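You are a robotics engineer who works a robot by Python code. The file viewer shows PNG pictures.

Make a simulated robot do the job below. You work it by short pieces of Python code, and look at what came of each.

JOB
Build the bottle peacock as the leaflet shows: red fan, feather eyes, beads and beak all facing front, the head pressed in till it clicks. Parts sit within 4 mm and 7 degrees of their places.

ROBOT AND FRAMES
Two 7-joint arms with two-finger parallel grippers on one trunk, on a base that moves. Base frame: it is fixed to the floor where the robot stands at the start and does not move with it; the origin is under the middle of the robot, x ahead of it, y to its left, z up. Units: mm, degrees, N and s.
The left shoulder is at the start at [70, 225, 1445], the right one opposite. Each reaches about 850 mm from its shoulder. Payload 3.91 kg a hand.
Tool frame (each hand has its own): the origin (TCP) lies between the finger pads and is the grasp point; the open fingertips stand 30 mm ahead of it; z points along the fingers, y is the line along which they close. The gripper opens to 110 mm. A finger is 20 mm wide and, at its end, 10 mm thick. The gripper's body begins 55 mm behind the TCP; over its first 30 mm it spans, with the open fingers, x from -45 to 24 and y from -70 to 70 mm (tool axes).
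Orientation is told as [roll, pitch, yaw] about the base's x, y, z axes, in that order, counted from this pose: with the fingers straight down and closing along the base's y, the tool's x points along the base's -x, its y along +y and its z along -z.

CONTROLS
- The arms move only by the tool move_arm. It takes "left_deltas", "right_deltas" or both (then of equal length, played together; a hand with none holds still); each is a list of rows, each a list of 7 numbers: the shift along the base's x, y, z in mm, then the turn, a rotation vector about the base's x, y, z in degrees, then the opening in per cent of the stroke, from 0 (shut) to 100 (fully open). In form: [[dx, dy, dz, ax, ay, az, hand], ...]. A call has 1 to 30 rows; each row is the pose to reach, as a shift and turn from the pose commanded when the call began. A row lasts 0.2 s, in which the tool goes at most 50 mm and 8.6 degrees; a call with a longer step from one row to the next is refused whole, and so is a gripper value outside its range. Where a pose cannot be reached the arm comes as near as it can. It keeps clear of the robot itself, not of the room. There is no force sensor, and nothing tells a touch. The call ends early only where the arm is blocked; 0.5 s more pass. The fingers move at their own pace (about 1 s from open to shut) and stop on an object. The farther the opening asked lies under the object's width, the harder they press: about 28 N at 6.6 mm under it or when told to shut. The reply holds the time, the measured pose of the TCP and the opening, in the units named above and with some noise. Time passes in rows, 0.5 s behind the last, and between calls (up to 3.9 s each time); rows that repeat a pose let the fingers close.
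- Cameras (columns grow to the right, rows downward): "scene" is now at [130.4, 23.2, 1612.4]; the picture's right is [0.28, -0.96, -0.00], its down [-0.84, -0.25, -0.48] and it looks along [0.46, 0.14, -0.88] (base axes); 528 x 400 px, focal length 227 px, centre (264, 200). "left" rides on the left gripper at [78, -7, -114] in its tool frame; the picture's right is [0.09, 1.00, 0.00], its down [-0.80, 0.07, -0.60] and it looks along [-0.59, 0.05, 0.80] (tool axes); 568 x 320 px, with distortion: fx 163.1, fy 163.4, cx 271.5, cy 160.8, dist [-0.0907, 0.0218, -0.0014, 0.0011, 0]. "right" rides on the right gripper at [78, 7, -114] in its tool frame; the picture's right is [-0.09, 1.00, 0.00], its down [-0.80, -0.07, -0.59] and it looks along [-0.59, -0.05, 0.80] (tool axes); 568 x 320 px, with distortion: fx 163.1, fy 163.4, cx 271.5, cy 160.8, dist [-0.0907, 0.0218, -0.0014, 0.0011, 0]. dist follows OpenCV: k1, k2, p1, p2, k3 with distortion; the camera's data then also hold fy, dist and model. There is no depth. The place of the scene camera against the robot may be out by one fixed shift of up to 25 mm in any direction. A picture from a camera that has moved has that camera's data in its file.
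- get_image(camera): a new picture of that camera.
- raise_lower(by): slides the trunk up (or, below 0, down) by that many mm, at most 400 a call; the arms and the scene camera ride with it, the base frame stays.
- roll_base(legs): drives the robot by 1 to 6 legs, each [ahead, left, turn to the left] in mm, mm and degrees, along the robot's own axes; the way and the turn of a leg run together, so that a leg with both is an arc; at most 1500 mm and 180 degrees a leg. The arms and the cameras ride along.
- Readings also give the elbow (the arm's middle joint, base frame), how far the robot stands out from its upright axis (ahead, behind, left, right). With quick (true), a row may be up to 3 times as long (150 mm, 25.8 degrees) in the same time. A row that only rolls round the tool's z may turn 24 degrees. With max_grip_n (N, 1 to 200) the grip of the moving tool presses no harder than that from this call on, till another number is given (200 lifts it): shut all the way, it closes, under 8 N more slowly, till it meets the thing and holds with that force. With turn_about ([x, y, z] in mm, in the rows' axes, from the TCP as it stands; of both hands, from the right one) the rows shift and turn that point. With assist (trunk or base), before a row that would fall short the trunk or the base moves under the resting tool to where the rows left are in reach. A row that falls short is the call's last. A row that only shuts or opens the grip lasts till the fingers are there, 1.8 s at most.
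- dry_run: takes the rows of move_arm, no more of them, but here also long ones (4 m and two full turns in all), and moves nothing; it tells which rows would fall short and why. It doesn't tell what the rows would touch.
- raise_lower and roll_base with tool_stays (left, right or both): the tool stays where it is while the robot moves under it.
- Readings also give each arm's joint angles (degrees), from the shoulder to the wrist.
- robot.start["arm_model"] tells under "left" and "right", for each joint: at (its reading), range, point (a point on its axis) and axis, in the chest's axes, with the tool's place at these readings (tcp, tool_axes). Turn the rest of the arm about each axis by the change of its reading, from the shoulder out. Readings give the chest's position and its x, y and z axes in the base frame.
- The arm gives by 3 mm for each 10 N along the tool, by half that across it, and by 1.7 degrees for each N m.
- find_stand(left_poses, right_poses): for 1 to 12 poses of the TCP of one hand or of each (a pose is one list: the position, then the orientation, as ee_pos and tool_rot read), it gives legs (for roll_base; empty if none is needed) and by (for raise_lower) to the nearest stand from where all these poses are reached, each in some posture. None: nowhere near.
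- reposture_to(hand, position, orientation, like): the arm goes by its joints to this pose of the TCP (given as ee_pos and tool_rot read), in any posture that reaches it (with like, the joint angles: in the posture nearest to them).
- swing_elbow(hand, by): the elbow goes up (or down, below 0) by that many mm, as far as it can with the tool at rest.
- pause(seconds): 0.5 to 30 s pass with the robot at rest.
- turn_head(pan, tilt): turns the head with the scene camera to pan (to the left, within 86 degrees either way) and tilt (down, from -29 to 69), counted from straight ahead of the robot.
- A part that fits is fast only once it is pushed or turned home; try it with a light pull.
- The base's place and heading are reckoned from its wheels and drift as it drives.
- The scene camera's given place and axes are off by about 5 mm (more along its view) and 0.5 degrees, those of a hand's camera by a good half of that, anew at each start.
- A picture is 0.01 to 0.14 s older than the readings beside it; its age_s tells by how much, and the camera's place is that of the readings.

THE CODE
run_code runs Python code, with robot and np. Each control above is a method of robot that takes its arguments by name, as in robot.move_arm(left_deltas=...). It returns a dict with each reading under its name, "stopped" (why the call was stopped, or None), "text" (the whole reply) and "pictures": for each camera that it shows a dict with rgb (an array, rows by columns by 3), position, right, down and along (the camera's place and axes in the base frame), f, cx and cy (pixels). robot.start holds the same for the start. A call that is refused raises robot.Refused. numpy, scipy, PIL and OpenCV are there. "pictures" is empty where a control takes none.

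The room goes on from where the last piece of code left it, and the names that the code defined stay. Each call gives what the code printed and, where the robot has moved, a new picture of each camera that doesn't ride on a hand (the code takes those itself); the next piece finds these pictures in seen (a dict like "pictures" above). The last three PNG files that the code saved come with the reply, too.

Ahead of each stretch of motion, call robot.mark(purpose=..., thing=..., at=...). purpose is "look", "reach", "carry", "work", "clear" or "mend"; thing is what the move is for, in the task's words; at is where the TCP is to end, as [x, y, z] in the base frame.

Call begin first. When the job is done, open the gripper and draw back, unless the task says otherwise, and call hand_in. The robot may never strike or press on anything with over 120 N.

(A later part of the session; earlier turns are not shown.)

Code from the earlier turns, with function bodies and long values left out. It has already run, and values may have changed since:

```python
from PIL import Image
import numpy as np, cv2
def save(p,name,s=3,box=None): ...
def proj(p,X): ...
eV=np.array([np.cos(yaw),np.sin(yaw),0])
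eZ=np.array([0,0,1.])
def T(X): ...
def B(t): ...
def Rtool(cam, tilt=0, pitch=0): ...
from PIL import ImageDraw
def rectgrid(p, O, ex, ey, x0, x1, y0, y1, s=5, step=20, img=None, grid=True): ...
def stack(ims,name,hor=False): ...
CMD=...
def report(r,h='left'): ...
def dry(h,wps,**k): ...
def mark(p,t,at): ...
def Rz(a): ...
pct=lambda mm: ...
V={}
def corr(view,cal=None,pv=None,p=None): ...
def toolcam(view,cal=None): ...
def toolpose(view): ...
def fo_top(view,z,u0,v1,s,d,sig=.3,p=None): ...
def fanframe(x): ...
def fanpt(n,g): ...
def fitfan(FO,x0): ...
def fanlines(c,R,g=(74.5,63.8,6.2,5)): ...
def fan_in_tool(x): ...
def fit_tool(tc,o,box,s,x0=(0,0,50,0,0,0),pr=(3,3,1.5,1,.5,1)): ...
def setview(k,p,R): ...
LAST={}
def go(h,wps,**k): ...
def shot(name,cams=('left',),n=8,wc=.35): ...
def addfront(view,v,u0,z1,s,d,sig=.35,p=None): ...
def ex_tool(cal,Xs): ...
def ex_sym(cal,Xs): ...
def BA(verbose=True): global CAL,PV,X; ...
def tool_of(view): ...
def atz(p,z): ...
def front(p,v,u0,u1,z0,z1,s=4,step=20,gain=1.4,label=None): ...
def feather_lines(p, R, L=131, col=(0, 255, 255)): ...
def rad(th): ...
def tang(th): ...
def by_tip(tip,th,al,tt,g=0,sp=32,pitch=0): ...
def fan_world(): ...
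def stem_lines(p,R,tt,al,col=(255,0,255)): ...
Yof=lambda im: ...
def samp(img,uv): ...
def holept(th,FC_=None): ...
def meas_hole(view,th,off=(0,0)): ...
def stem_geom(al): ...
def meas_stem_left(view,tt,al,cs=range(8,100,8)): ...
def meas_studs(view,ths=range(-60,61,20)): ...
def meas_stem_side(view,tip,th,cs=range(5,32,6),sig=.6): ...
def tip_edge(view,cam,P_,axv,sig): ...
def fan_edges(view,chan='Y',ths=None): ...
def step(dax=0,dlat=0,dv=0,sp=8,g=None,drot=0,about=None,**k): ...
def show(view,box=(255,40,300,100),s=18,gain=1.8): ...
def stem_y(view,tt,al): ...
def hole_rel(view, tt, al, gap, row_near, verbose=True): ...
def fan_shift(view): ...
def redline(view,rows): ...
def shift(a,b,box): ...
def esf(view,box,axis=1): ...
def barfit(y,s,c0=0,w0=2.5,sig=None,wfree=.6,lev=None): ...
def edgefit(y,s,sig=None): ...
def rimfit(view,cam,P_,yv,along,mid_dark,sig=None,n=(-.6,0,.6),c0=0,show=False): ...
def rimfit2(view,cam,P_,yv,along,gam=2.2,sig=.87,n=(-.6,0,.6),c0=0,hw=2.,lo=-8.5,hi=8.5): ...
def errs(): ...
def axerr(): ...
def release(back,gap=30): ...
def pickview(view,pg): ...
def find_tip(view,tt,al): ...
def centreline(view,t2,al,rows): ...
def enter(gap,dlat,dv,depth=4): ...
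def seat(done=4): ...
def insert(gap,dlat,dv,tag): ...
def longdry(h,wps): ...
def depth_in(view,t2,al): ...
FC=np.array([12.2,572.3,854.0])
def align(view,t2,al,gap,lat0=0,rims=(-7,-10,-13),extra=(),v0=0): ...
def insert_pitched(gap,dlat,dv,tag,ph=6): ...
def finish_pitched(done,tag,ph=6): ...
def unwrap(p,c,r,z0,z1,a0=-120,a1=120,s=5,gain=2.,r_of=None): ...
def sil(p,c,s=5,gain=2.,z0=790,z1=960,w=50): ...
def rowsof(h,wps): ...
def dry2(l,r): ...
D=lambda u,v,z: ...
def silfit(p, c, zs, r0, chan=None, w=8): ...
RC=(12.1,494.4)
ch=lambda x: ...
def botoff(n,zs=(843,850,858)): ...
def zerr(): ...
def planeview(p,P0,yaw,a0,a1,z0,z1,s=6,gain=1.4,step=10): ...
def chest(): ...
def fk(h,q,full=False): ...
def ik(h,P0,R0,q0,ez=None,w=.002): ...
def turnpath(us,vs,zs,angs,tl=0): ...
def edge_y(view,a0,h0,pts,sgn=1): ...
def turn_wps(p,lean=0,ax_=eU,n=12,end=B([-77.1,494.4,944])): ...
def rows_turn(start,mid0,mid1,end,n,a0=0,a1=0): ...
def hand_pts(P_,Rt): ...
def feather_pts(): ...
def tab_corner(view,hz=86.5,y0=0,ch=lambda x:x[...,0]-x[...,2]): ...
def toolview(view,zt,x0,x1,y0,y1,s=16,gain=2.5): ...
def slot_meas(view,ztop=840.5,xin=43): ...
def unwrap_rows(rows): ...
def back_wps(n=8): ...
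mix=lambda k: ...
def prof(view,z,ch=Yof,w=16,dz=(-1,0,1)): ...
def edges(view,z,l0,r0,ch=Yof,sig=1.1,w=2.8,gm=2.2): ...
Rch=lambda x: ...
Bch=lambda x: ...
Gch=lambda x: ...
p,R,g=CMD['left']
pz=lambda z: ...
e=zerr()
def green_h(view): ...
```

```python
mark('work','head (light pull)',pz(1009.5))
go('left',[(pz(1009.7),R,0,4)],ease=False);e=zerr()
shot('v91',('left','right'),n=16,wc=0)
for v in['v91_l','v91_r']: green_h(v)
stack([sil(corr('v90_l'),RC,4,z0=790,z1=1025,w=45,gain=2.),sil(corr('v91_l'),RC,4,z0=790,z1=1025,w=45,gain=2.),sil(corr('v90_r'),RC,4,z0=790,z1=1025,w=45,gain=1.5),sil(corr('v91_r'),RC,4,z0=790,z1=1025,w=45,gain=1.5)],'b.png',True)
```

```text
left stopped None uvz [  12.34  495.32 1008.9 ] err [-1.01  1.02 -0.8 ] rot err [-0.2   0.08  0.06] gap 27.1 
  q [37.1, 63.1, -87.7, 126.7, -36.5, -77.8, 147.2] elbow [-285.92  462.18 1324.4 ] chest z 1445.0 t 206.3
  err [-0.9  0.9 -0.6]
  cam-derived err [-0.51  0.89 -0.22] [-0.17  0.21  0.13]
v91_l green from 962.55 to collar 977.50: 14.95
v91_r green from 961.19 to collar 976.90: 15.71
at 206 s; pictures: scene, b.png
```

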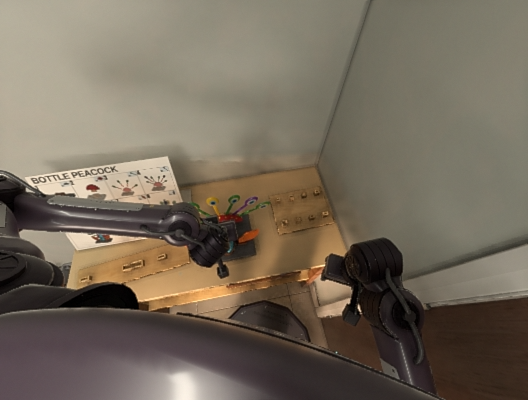

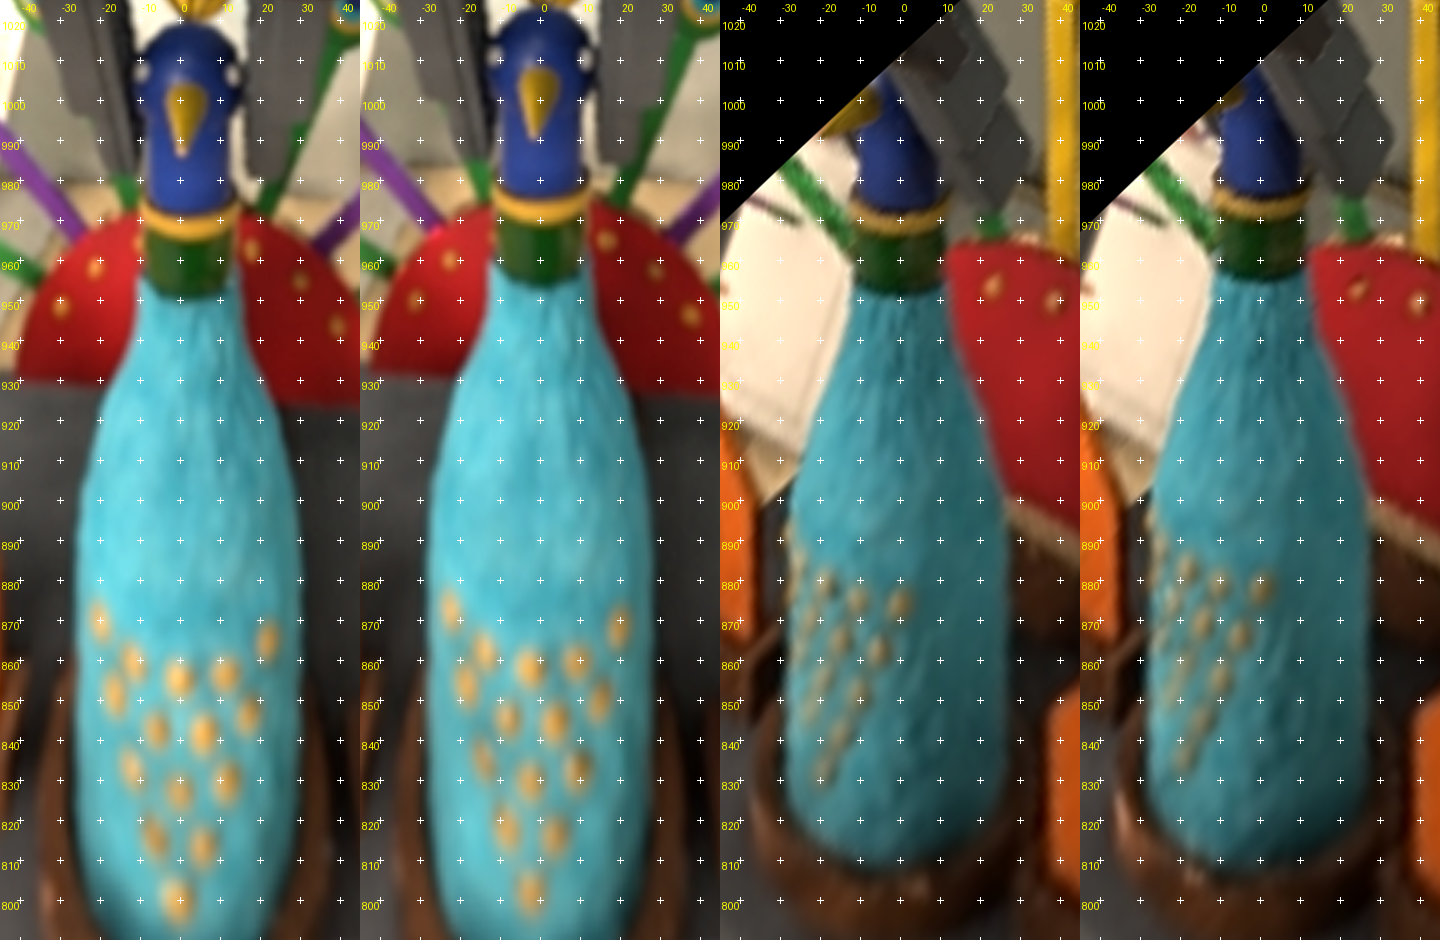

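```python
go('left',[(pz(1003.8),R,0,3)],ease=False);e=zerr()
p,R,g=CMD['left'];zh=R[:,2];pf=B([-10,405,1095]);mark('clear','head',pf)
r=robot.move_arm(left_deltas=[[0,0,0,0,0,0,pct(50)]]);CMD['left'][2]=pct(50);LAST['r']=r;report(r)
for cand in([-10,405,1095],[-30,420,1095],[-60,420,1095],[-80,430,1100]):
    pf=B(cand);wps=[(p-50*zh,R,pct(56),22),(pf,R,100,30)];t=dry('left',wps)['text']
    if t.startswith('every'): break
if t.startswith('every'):
    mark('clear','head',pf);go('left',wps)
shot('v92',('left','right','scene'),n=20,wc=0)
Image.fromarray(V['v92_l']['rgb']).rotate(180).resize((1704,960),Image.LANCZOS).save('a.png')
stack([front(corr('v92_l'),570,-190,215,800,1075,3.5,20,gain=1.6)],'b.png');save(V['v92_s'],'c.png',7,(150,170,310,290))
```

```text
left stopped None uvz [  13.45  494.42 1005.1 ] err [0.1  0.12 1.3 ] rot err [ 0.1  0.  -0. ] gap 27.1 
  q [40.7, 62.7, -92.4, 126.1, -34.4, -77.5, 147.4] elbow [-282.33  464.99 1325.9 ] chest z 1445.2 t 207.2
  err [-0.1 -0.   1.5]
left stopped None uvz [  13.7   494.56 1004.6 ] err [0.35 0.26 0.8 ] rot err [ 0.1  -0.08  0.04] gap 50.3 
  q [41.6, 62.7, -93.7, 126.0, -33.9, -77.3, 147.5] elbow [-281.74  470.61 1329.3 ] chest z 1445.0 t 208.2
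7 rows: left hand would fall short: row 6, 7 (row 6: joint 4 at its end (1 is at the shoulder); short by 15.0 mm and 0.0 degrees; no clear posture reaches the last pose from here; it does with the base -71.0 mm ahead and 71.0 to the left; it does with the tool turned by [6.0, 12.0, 6.0] degrees about the base axes; with assist the robot looks for a place from which the rows are in reach)
6 rows: left hand would fall short: row 5, 6 (row 5: joint 4 at its end (1 is at the shoulder); short by 5.0 mm and 0.0 degrees; no clear posture reaches the last pose from here; it does with the base -71.0 mm ahead and 71.0 to the left; it does with the tool turned by [12.0, 3.0, 9.0] degrees about the base axes; with assist the robot looks for a place from which the rows are in reach)
7 rows: left hand would fall short: row 6, 7 (row 6: joint 4, 5 at its end (1 is at the shoulder); short by 23.0 mm and 0.0 degrees; no clear posture reaches the last pose from here; it does with the base -71.0 mm ahead and 71.0 to the left; it does with the tool turned by [11.0, -8.0, 6.0] degrees about the base axes; with assist the robot looks for a place from which the rows are in reach)
8 rows: left hand would fall short: row 6, 7, 8 (row 6: joint 4 at its end (1 is at the shoulder); short by 16.0 mm and 0.0 degrees; no clear posture reaches the last pose from here; it does with the base -71.0 mm ahead and 71.0 to the left; it does with the tool turned by [7.0, -29.0, 0.0] degrees about the base axes; with assist the robot looks for a place from which the rows are in reach)
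  cam-derived err [-0.66  0.44  0.18] [-0.12  0.09  0.19]
at 208 s; pictures: scene, a.png, b.png, c.png
```

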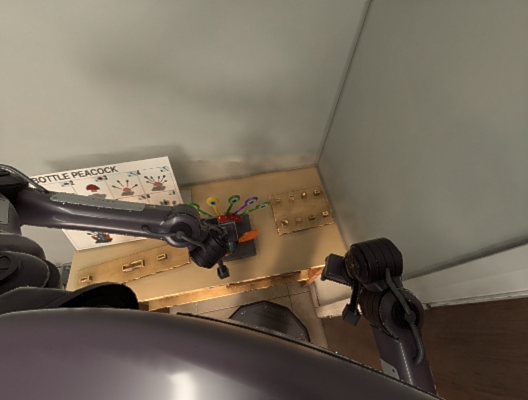

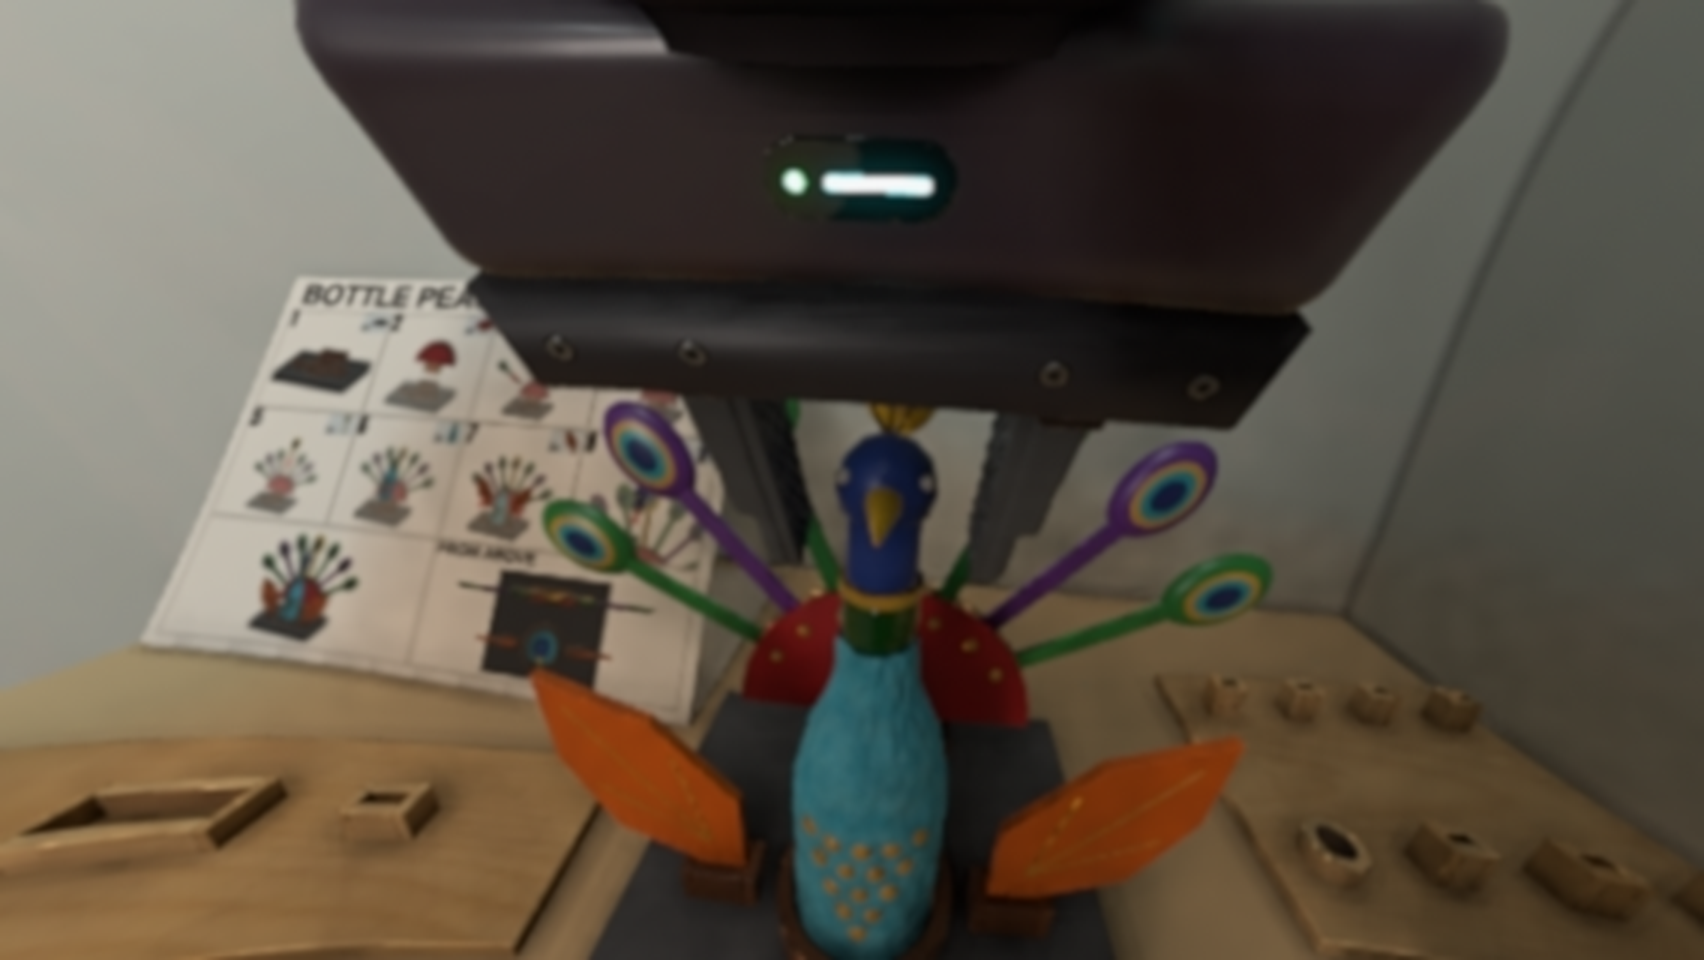

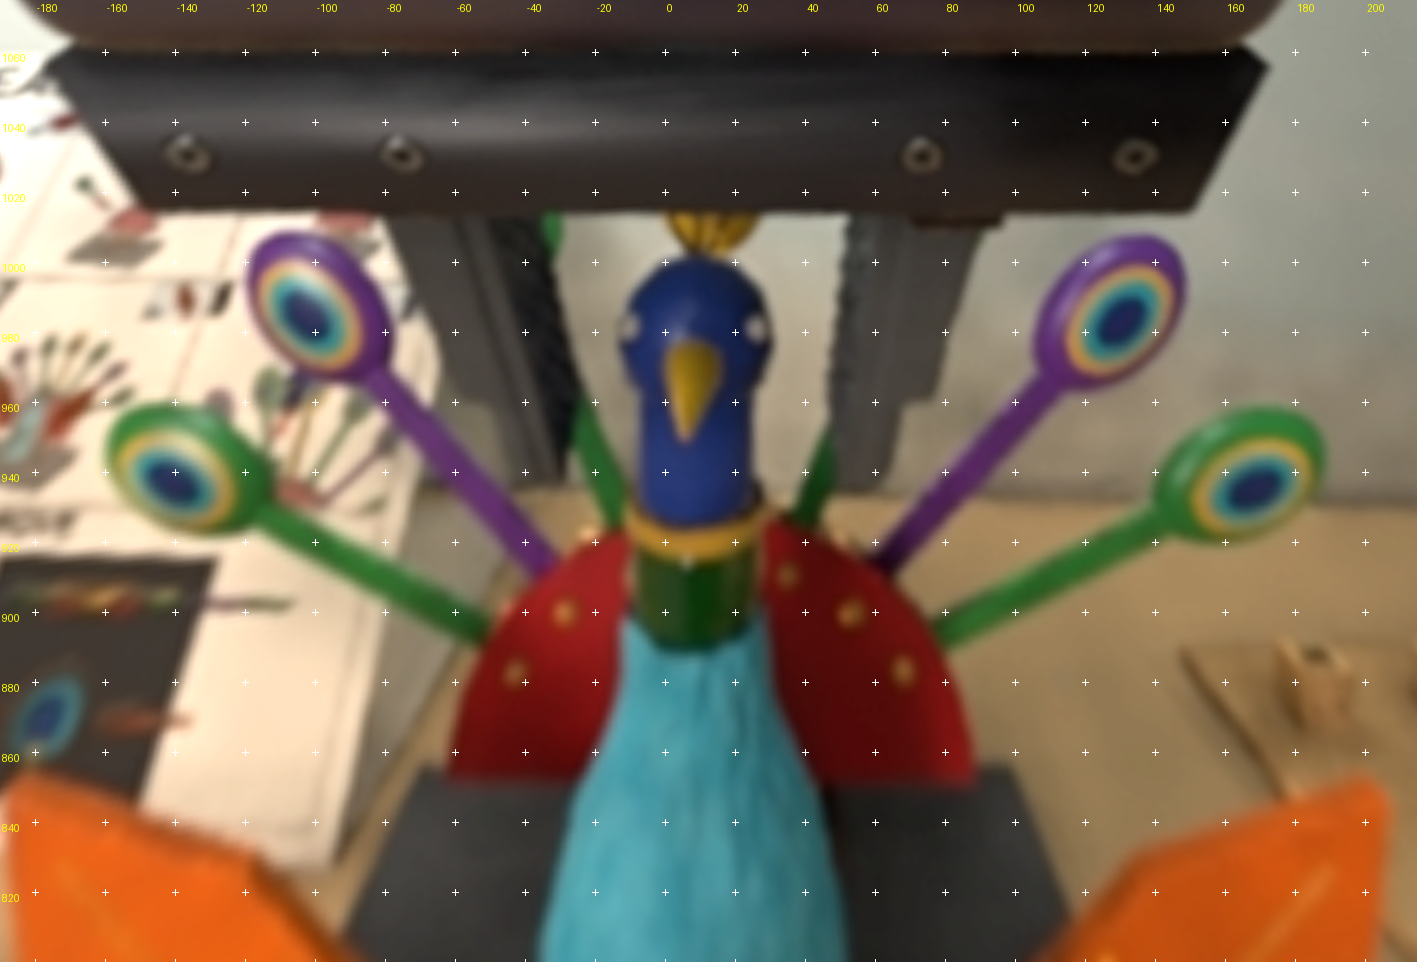

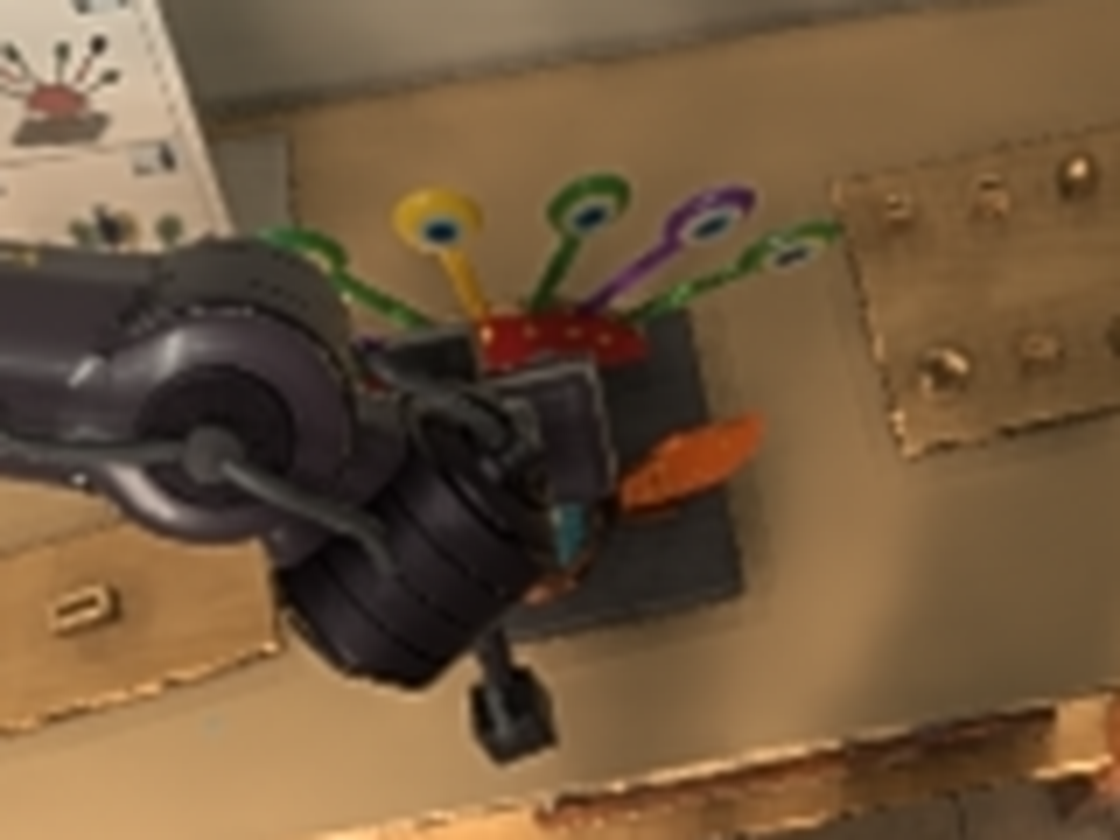

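```python
p,R,g=CMD['left'];ok=None
for cand,ph in(([60,400,1110],25),([70,410,1110],25),([50,410,1120],18),([60,415,1120],15),([30,420,1130],5)):
    pf=B(cand);Rf=Rtool('F',0,ph);wps=[(p-52*zh+D(0,0,6),R,pct(56),22),(pf,Rf,100,30)];t=dry('left',wps)['text']
    if t.startswith('every'): ok=cand;break
print(ok)
if ok:
    mark('clear','head',pf);go('left',wps)
    shot('v93',('left','right','scene'),n=20,wc=0)
    Image.fromarray(V['v93_l']['rgb']).rotate(180).resize((1704,960),Image.LANCZOS).save('a.png')
    stack([front(corr('v93_l'),570,-190,215,800,1075,3.5,20,gain=1.6)],'b.png');save(V['v93_s'],'c.png',7,(150,170,310,290))
```

```text
7 rows: every row is in reach
[60, 400, 1110]
left stopped None uvz [  59.5   399.85 1110.2 ] err [-0.5  -0.15  0.2 ] rot err [-0.1   0.18 -0.12] gap 110.0 
  q [-26.6, 13.7, -17.5, 143.7, -62.7, -107.5, 110.5] elbow [-218.93  183.36 1176.2 ] chest z 1444.2 t 211.0
  cam-derived err [-1.4   0.22  0.31] [-0.1   0.3  -0.24]
at 211 s; pictures: scene, a.png, b.png, c.png
```

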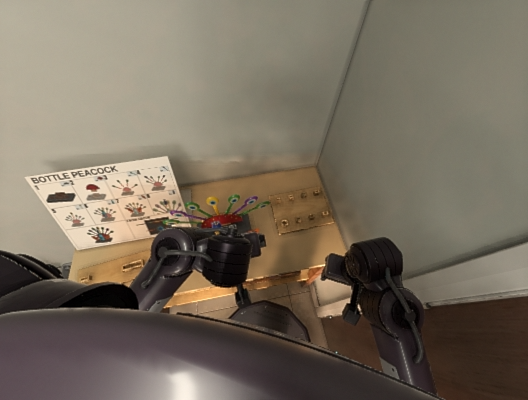

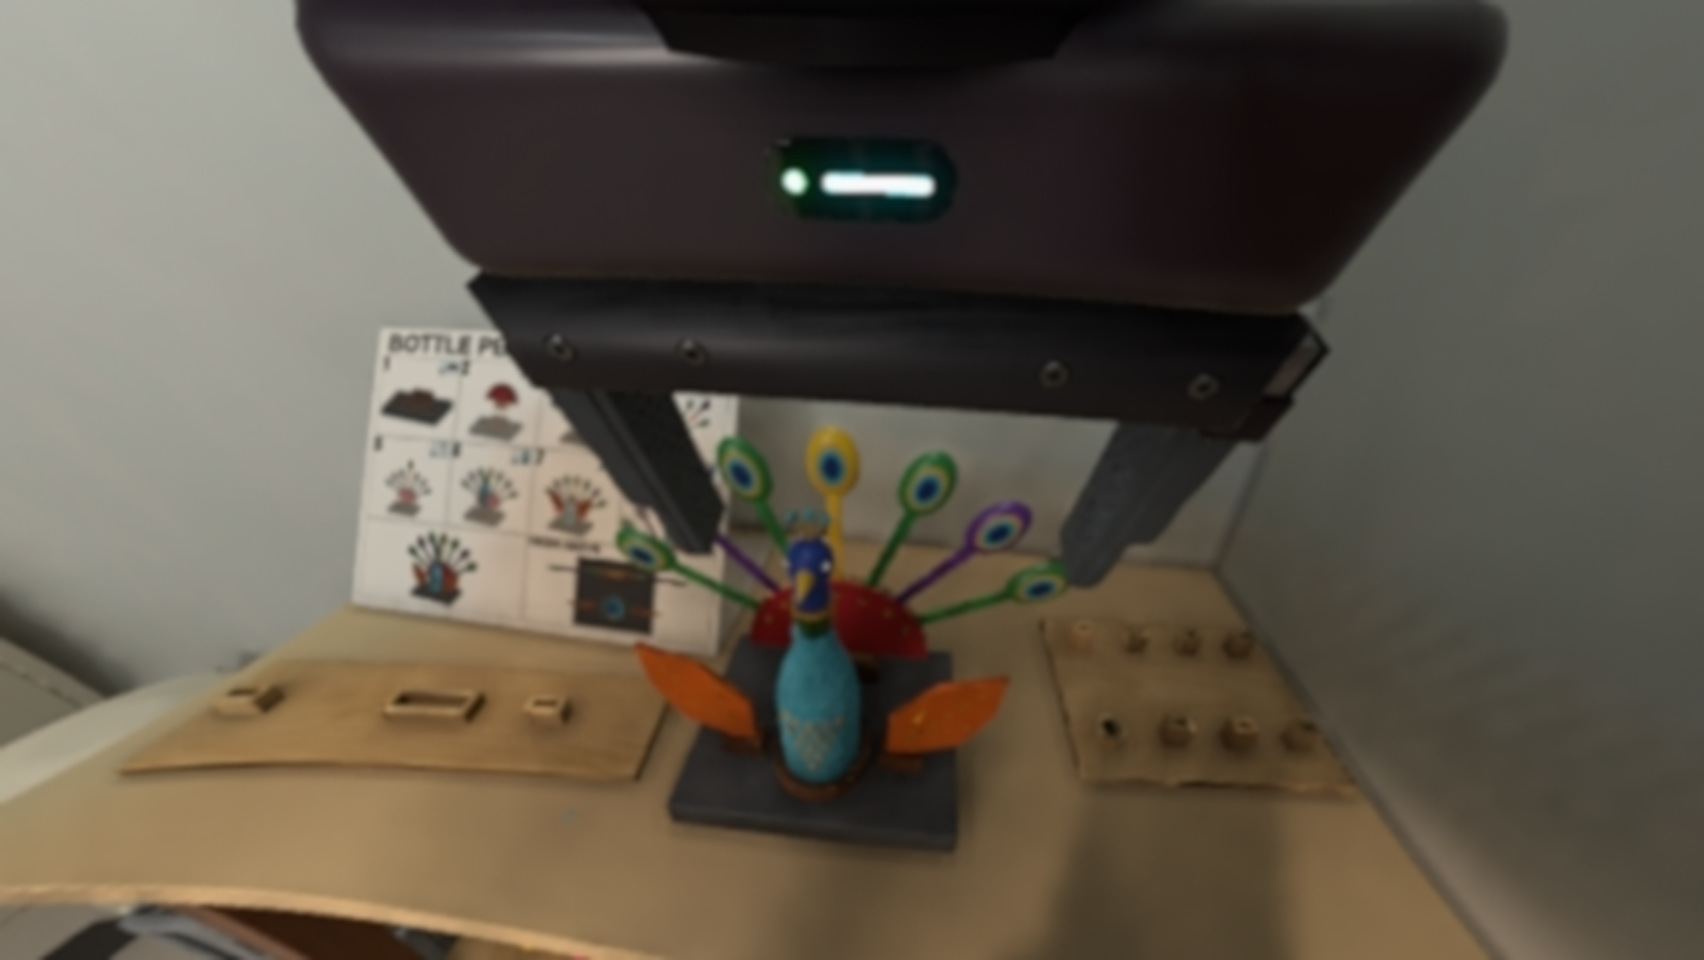

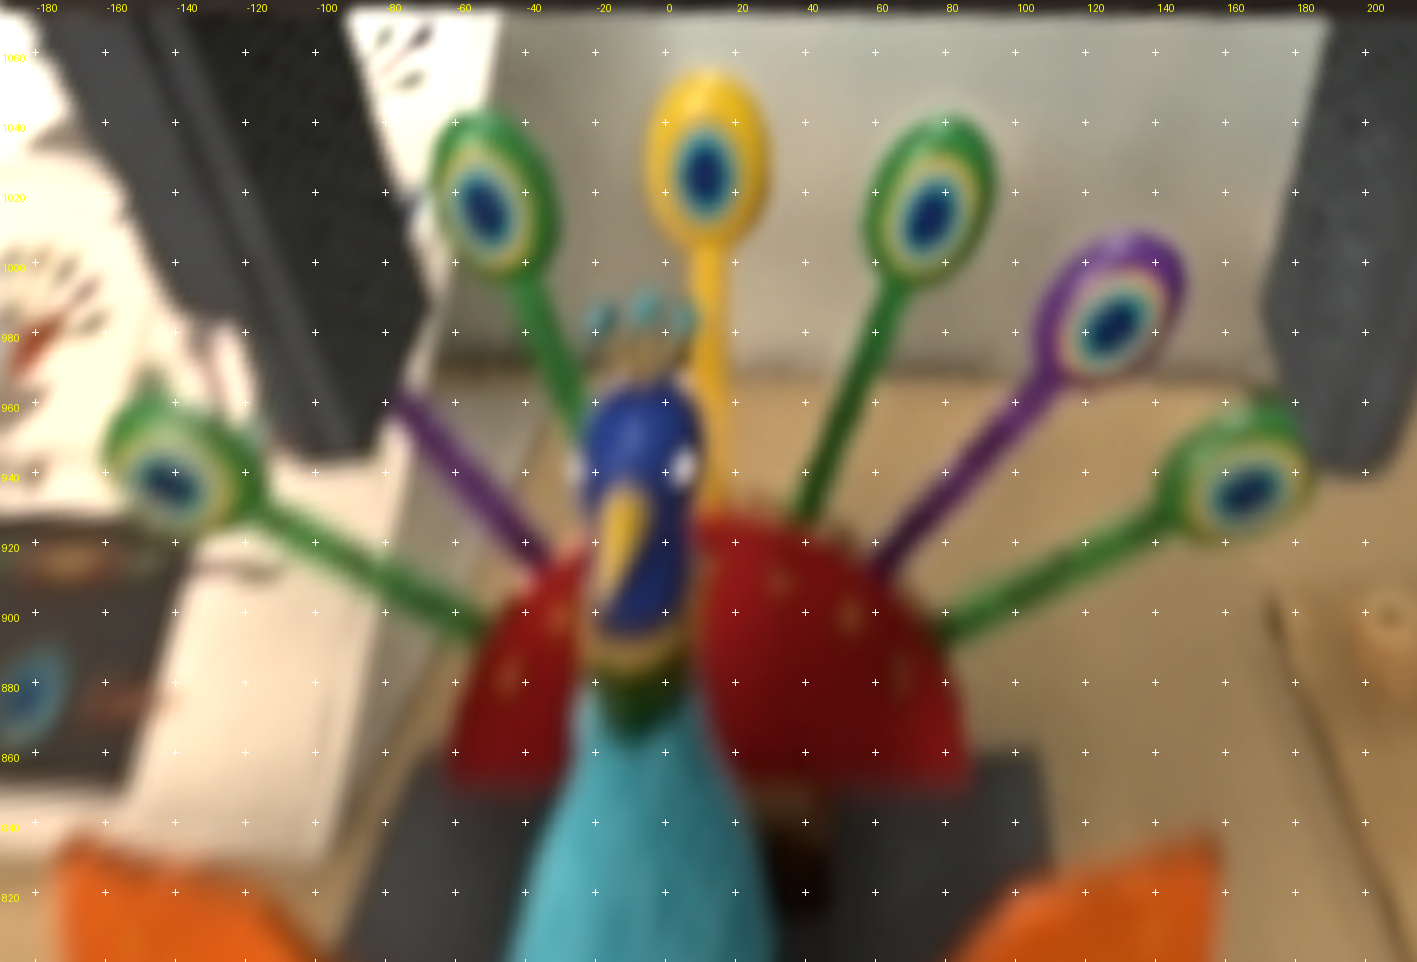

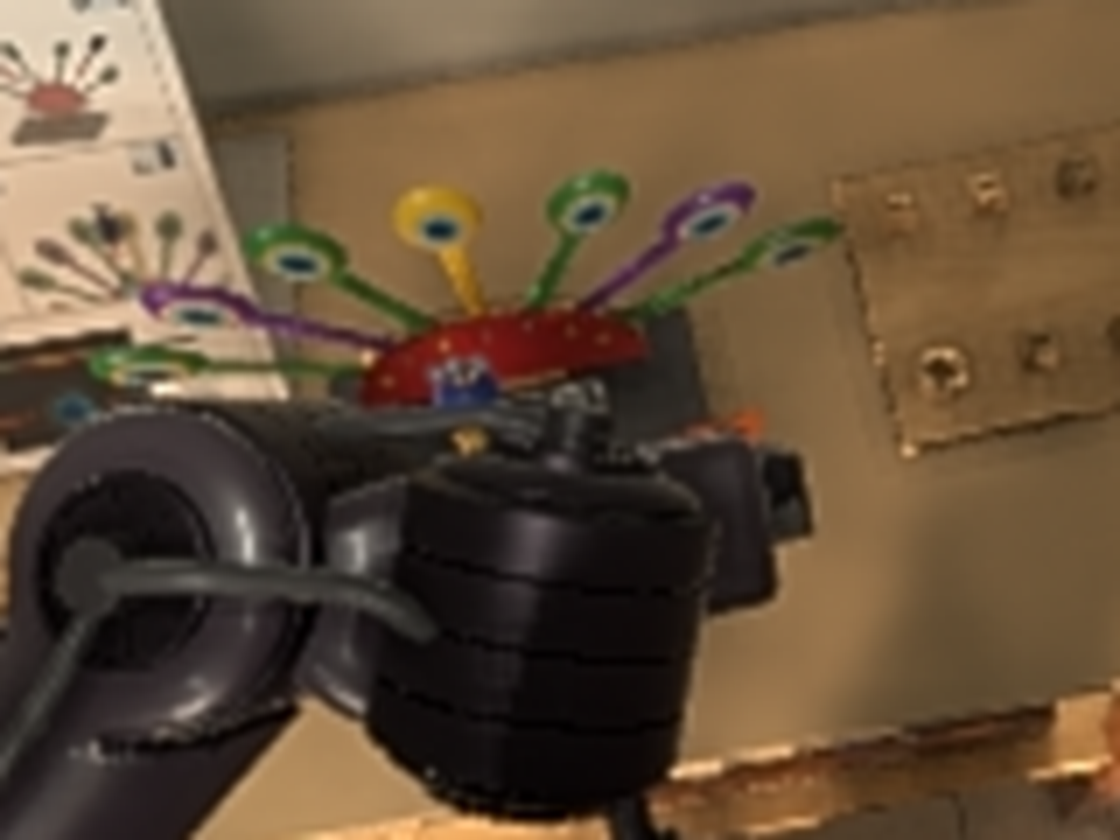

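```python
c=corr('v93_l');im=front(c,492,-125,150,805,1050,4,20,gain=1.7);d=ImageDraw.Draw(im)
f=lambda u,z:((u+125)*4,(1050-z)*4)
Wg=[(-9.5,18),(-9.5,52),(20,87),(63,103),(60,64),(40,30),(9.5,18)]
for u0,sg in((-45.6,-1),(70.6,1)): d.line([f(u0+sg*a,821.7+h) for a,h in Wg],fill=(0,255,255))
o,e=silfit(c,RC,[850,865,880],27.5,chan=lambda x:x[...,1]+x[...,2],w=6);print('bottle',o.round(1).tolist())
cc=np.array(RC)+np.median(o[:,1])*T(e)[:2]
stack([im,unwrap(c,cc,28,840,910,-60,60,7)],'a.png',True)
for v in['v92_l','v92_r','v93_r']: green_h(v)
# beak heading from the close picture taken after letting go
c2=corr('v92_l');im2=front(c2,494.6-29,-7,33,985,1025,16,5,gain=2.2);im3=front(c2,494.6,-7,33,985,1025,16,5,gain=2.2);stack([im2,im3],'b.png',True)
ims=[]
for th in range(-60,61,20):
    v='v92_l' if abs(th)>=40 else 'v93_l';ce=B(FC)+176*rad(th)-1*eV;i_=rectgrid(corr(v),ce,tang(th),rad(th),-26,26,-34,34,4,10,img=np.clip(V[v]['rgb']*1.5,0,255).astype(np.uint8));ImageDraw.Draw(i_).ellipse([(26-17.5)*4,(34-25.5)*4,(26+17.5)*4,(34+25.5)*4],outline=(255,0,0));ims.append(i_)
stack(ims,'c.png',True)
```

```text
bottle [[850.0, 0.1, 27.6], [865.0, 0.2, 27.6], [880.0, 0.7, 27.5]]
v92_l green from 959.15 to collar 974.03: 14.88
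v92_r green from 958.00 to collar 973.48: 15.48
v93_r green from 959.75 to collar 974.78: 15.02
at 211 s; pictures: a.png, b.png, c.png
```

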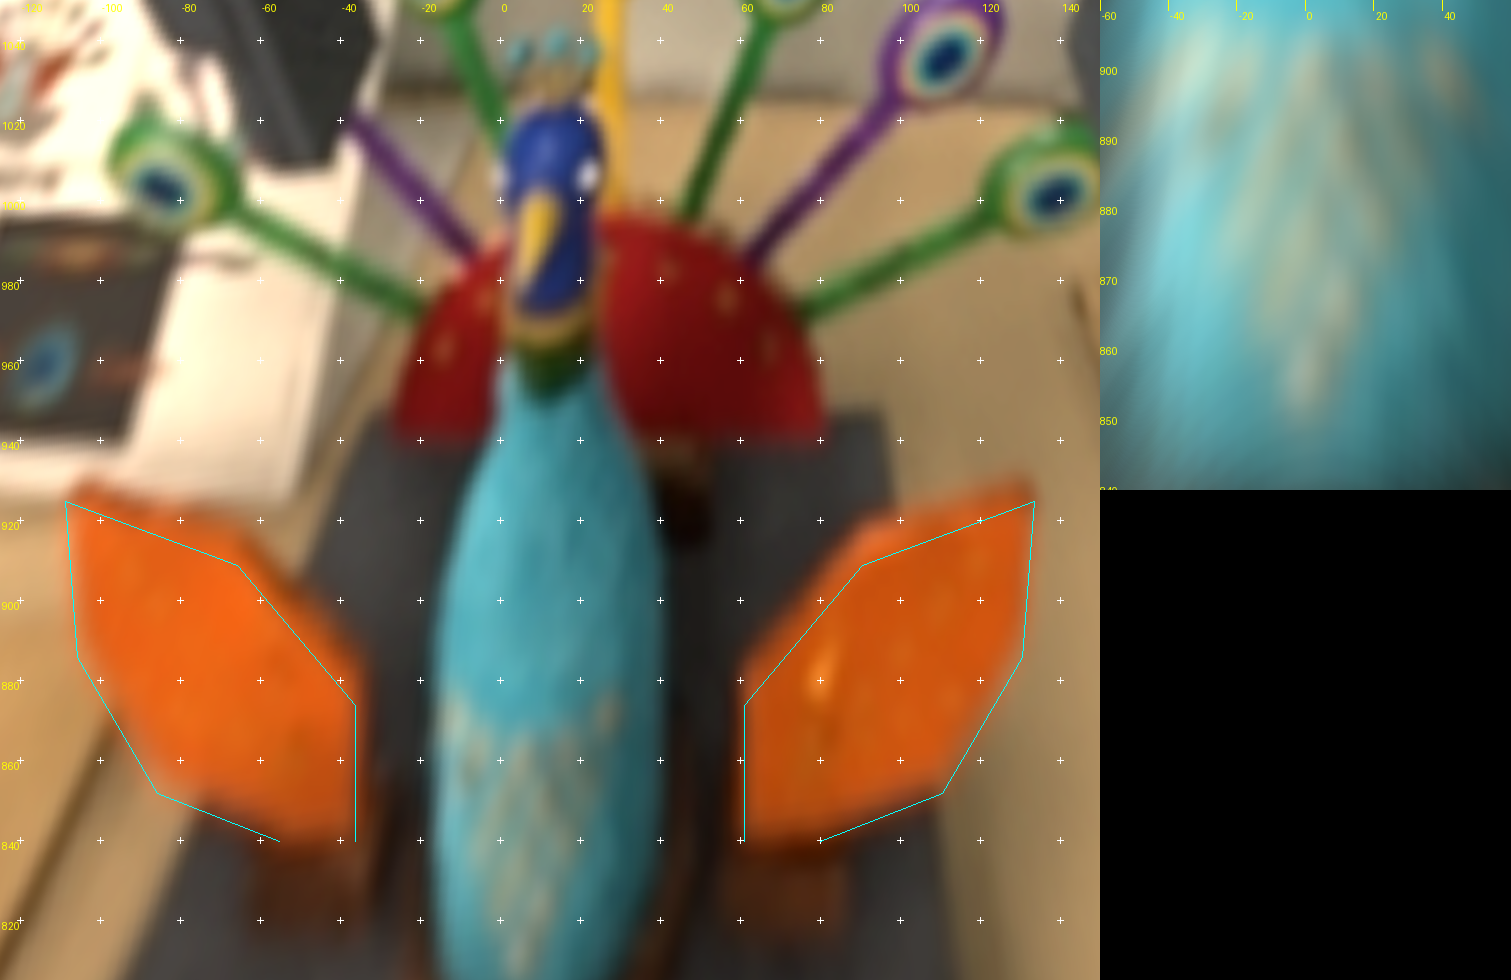

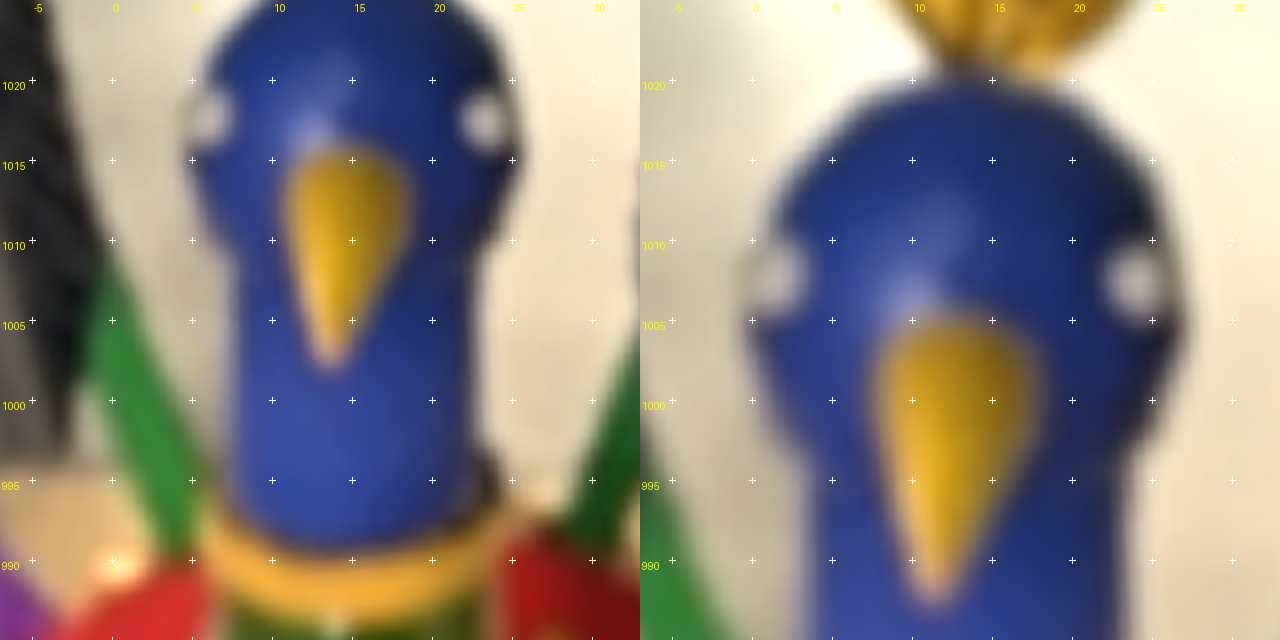

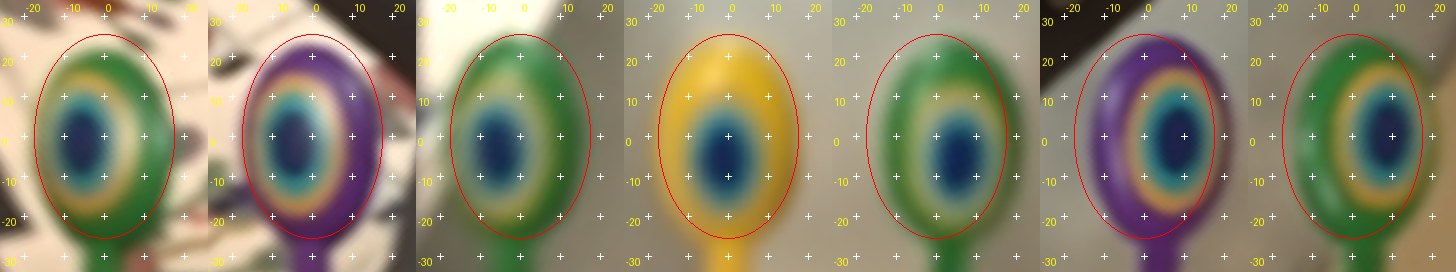

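Request:
hand_in()

```text
Handed in.
```

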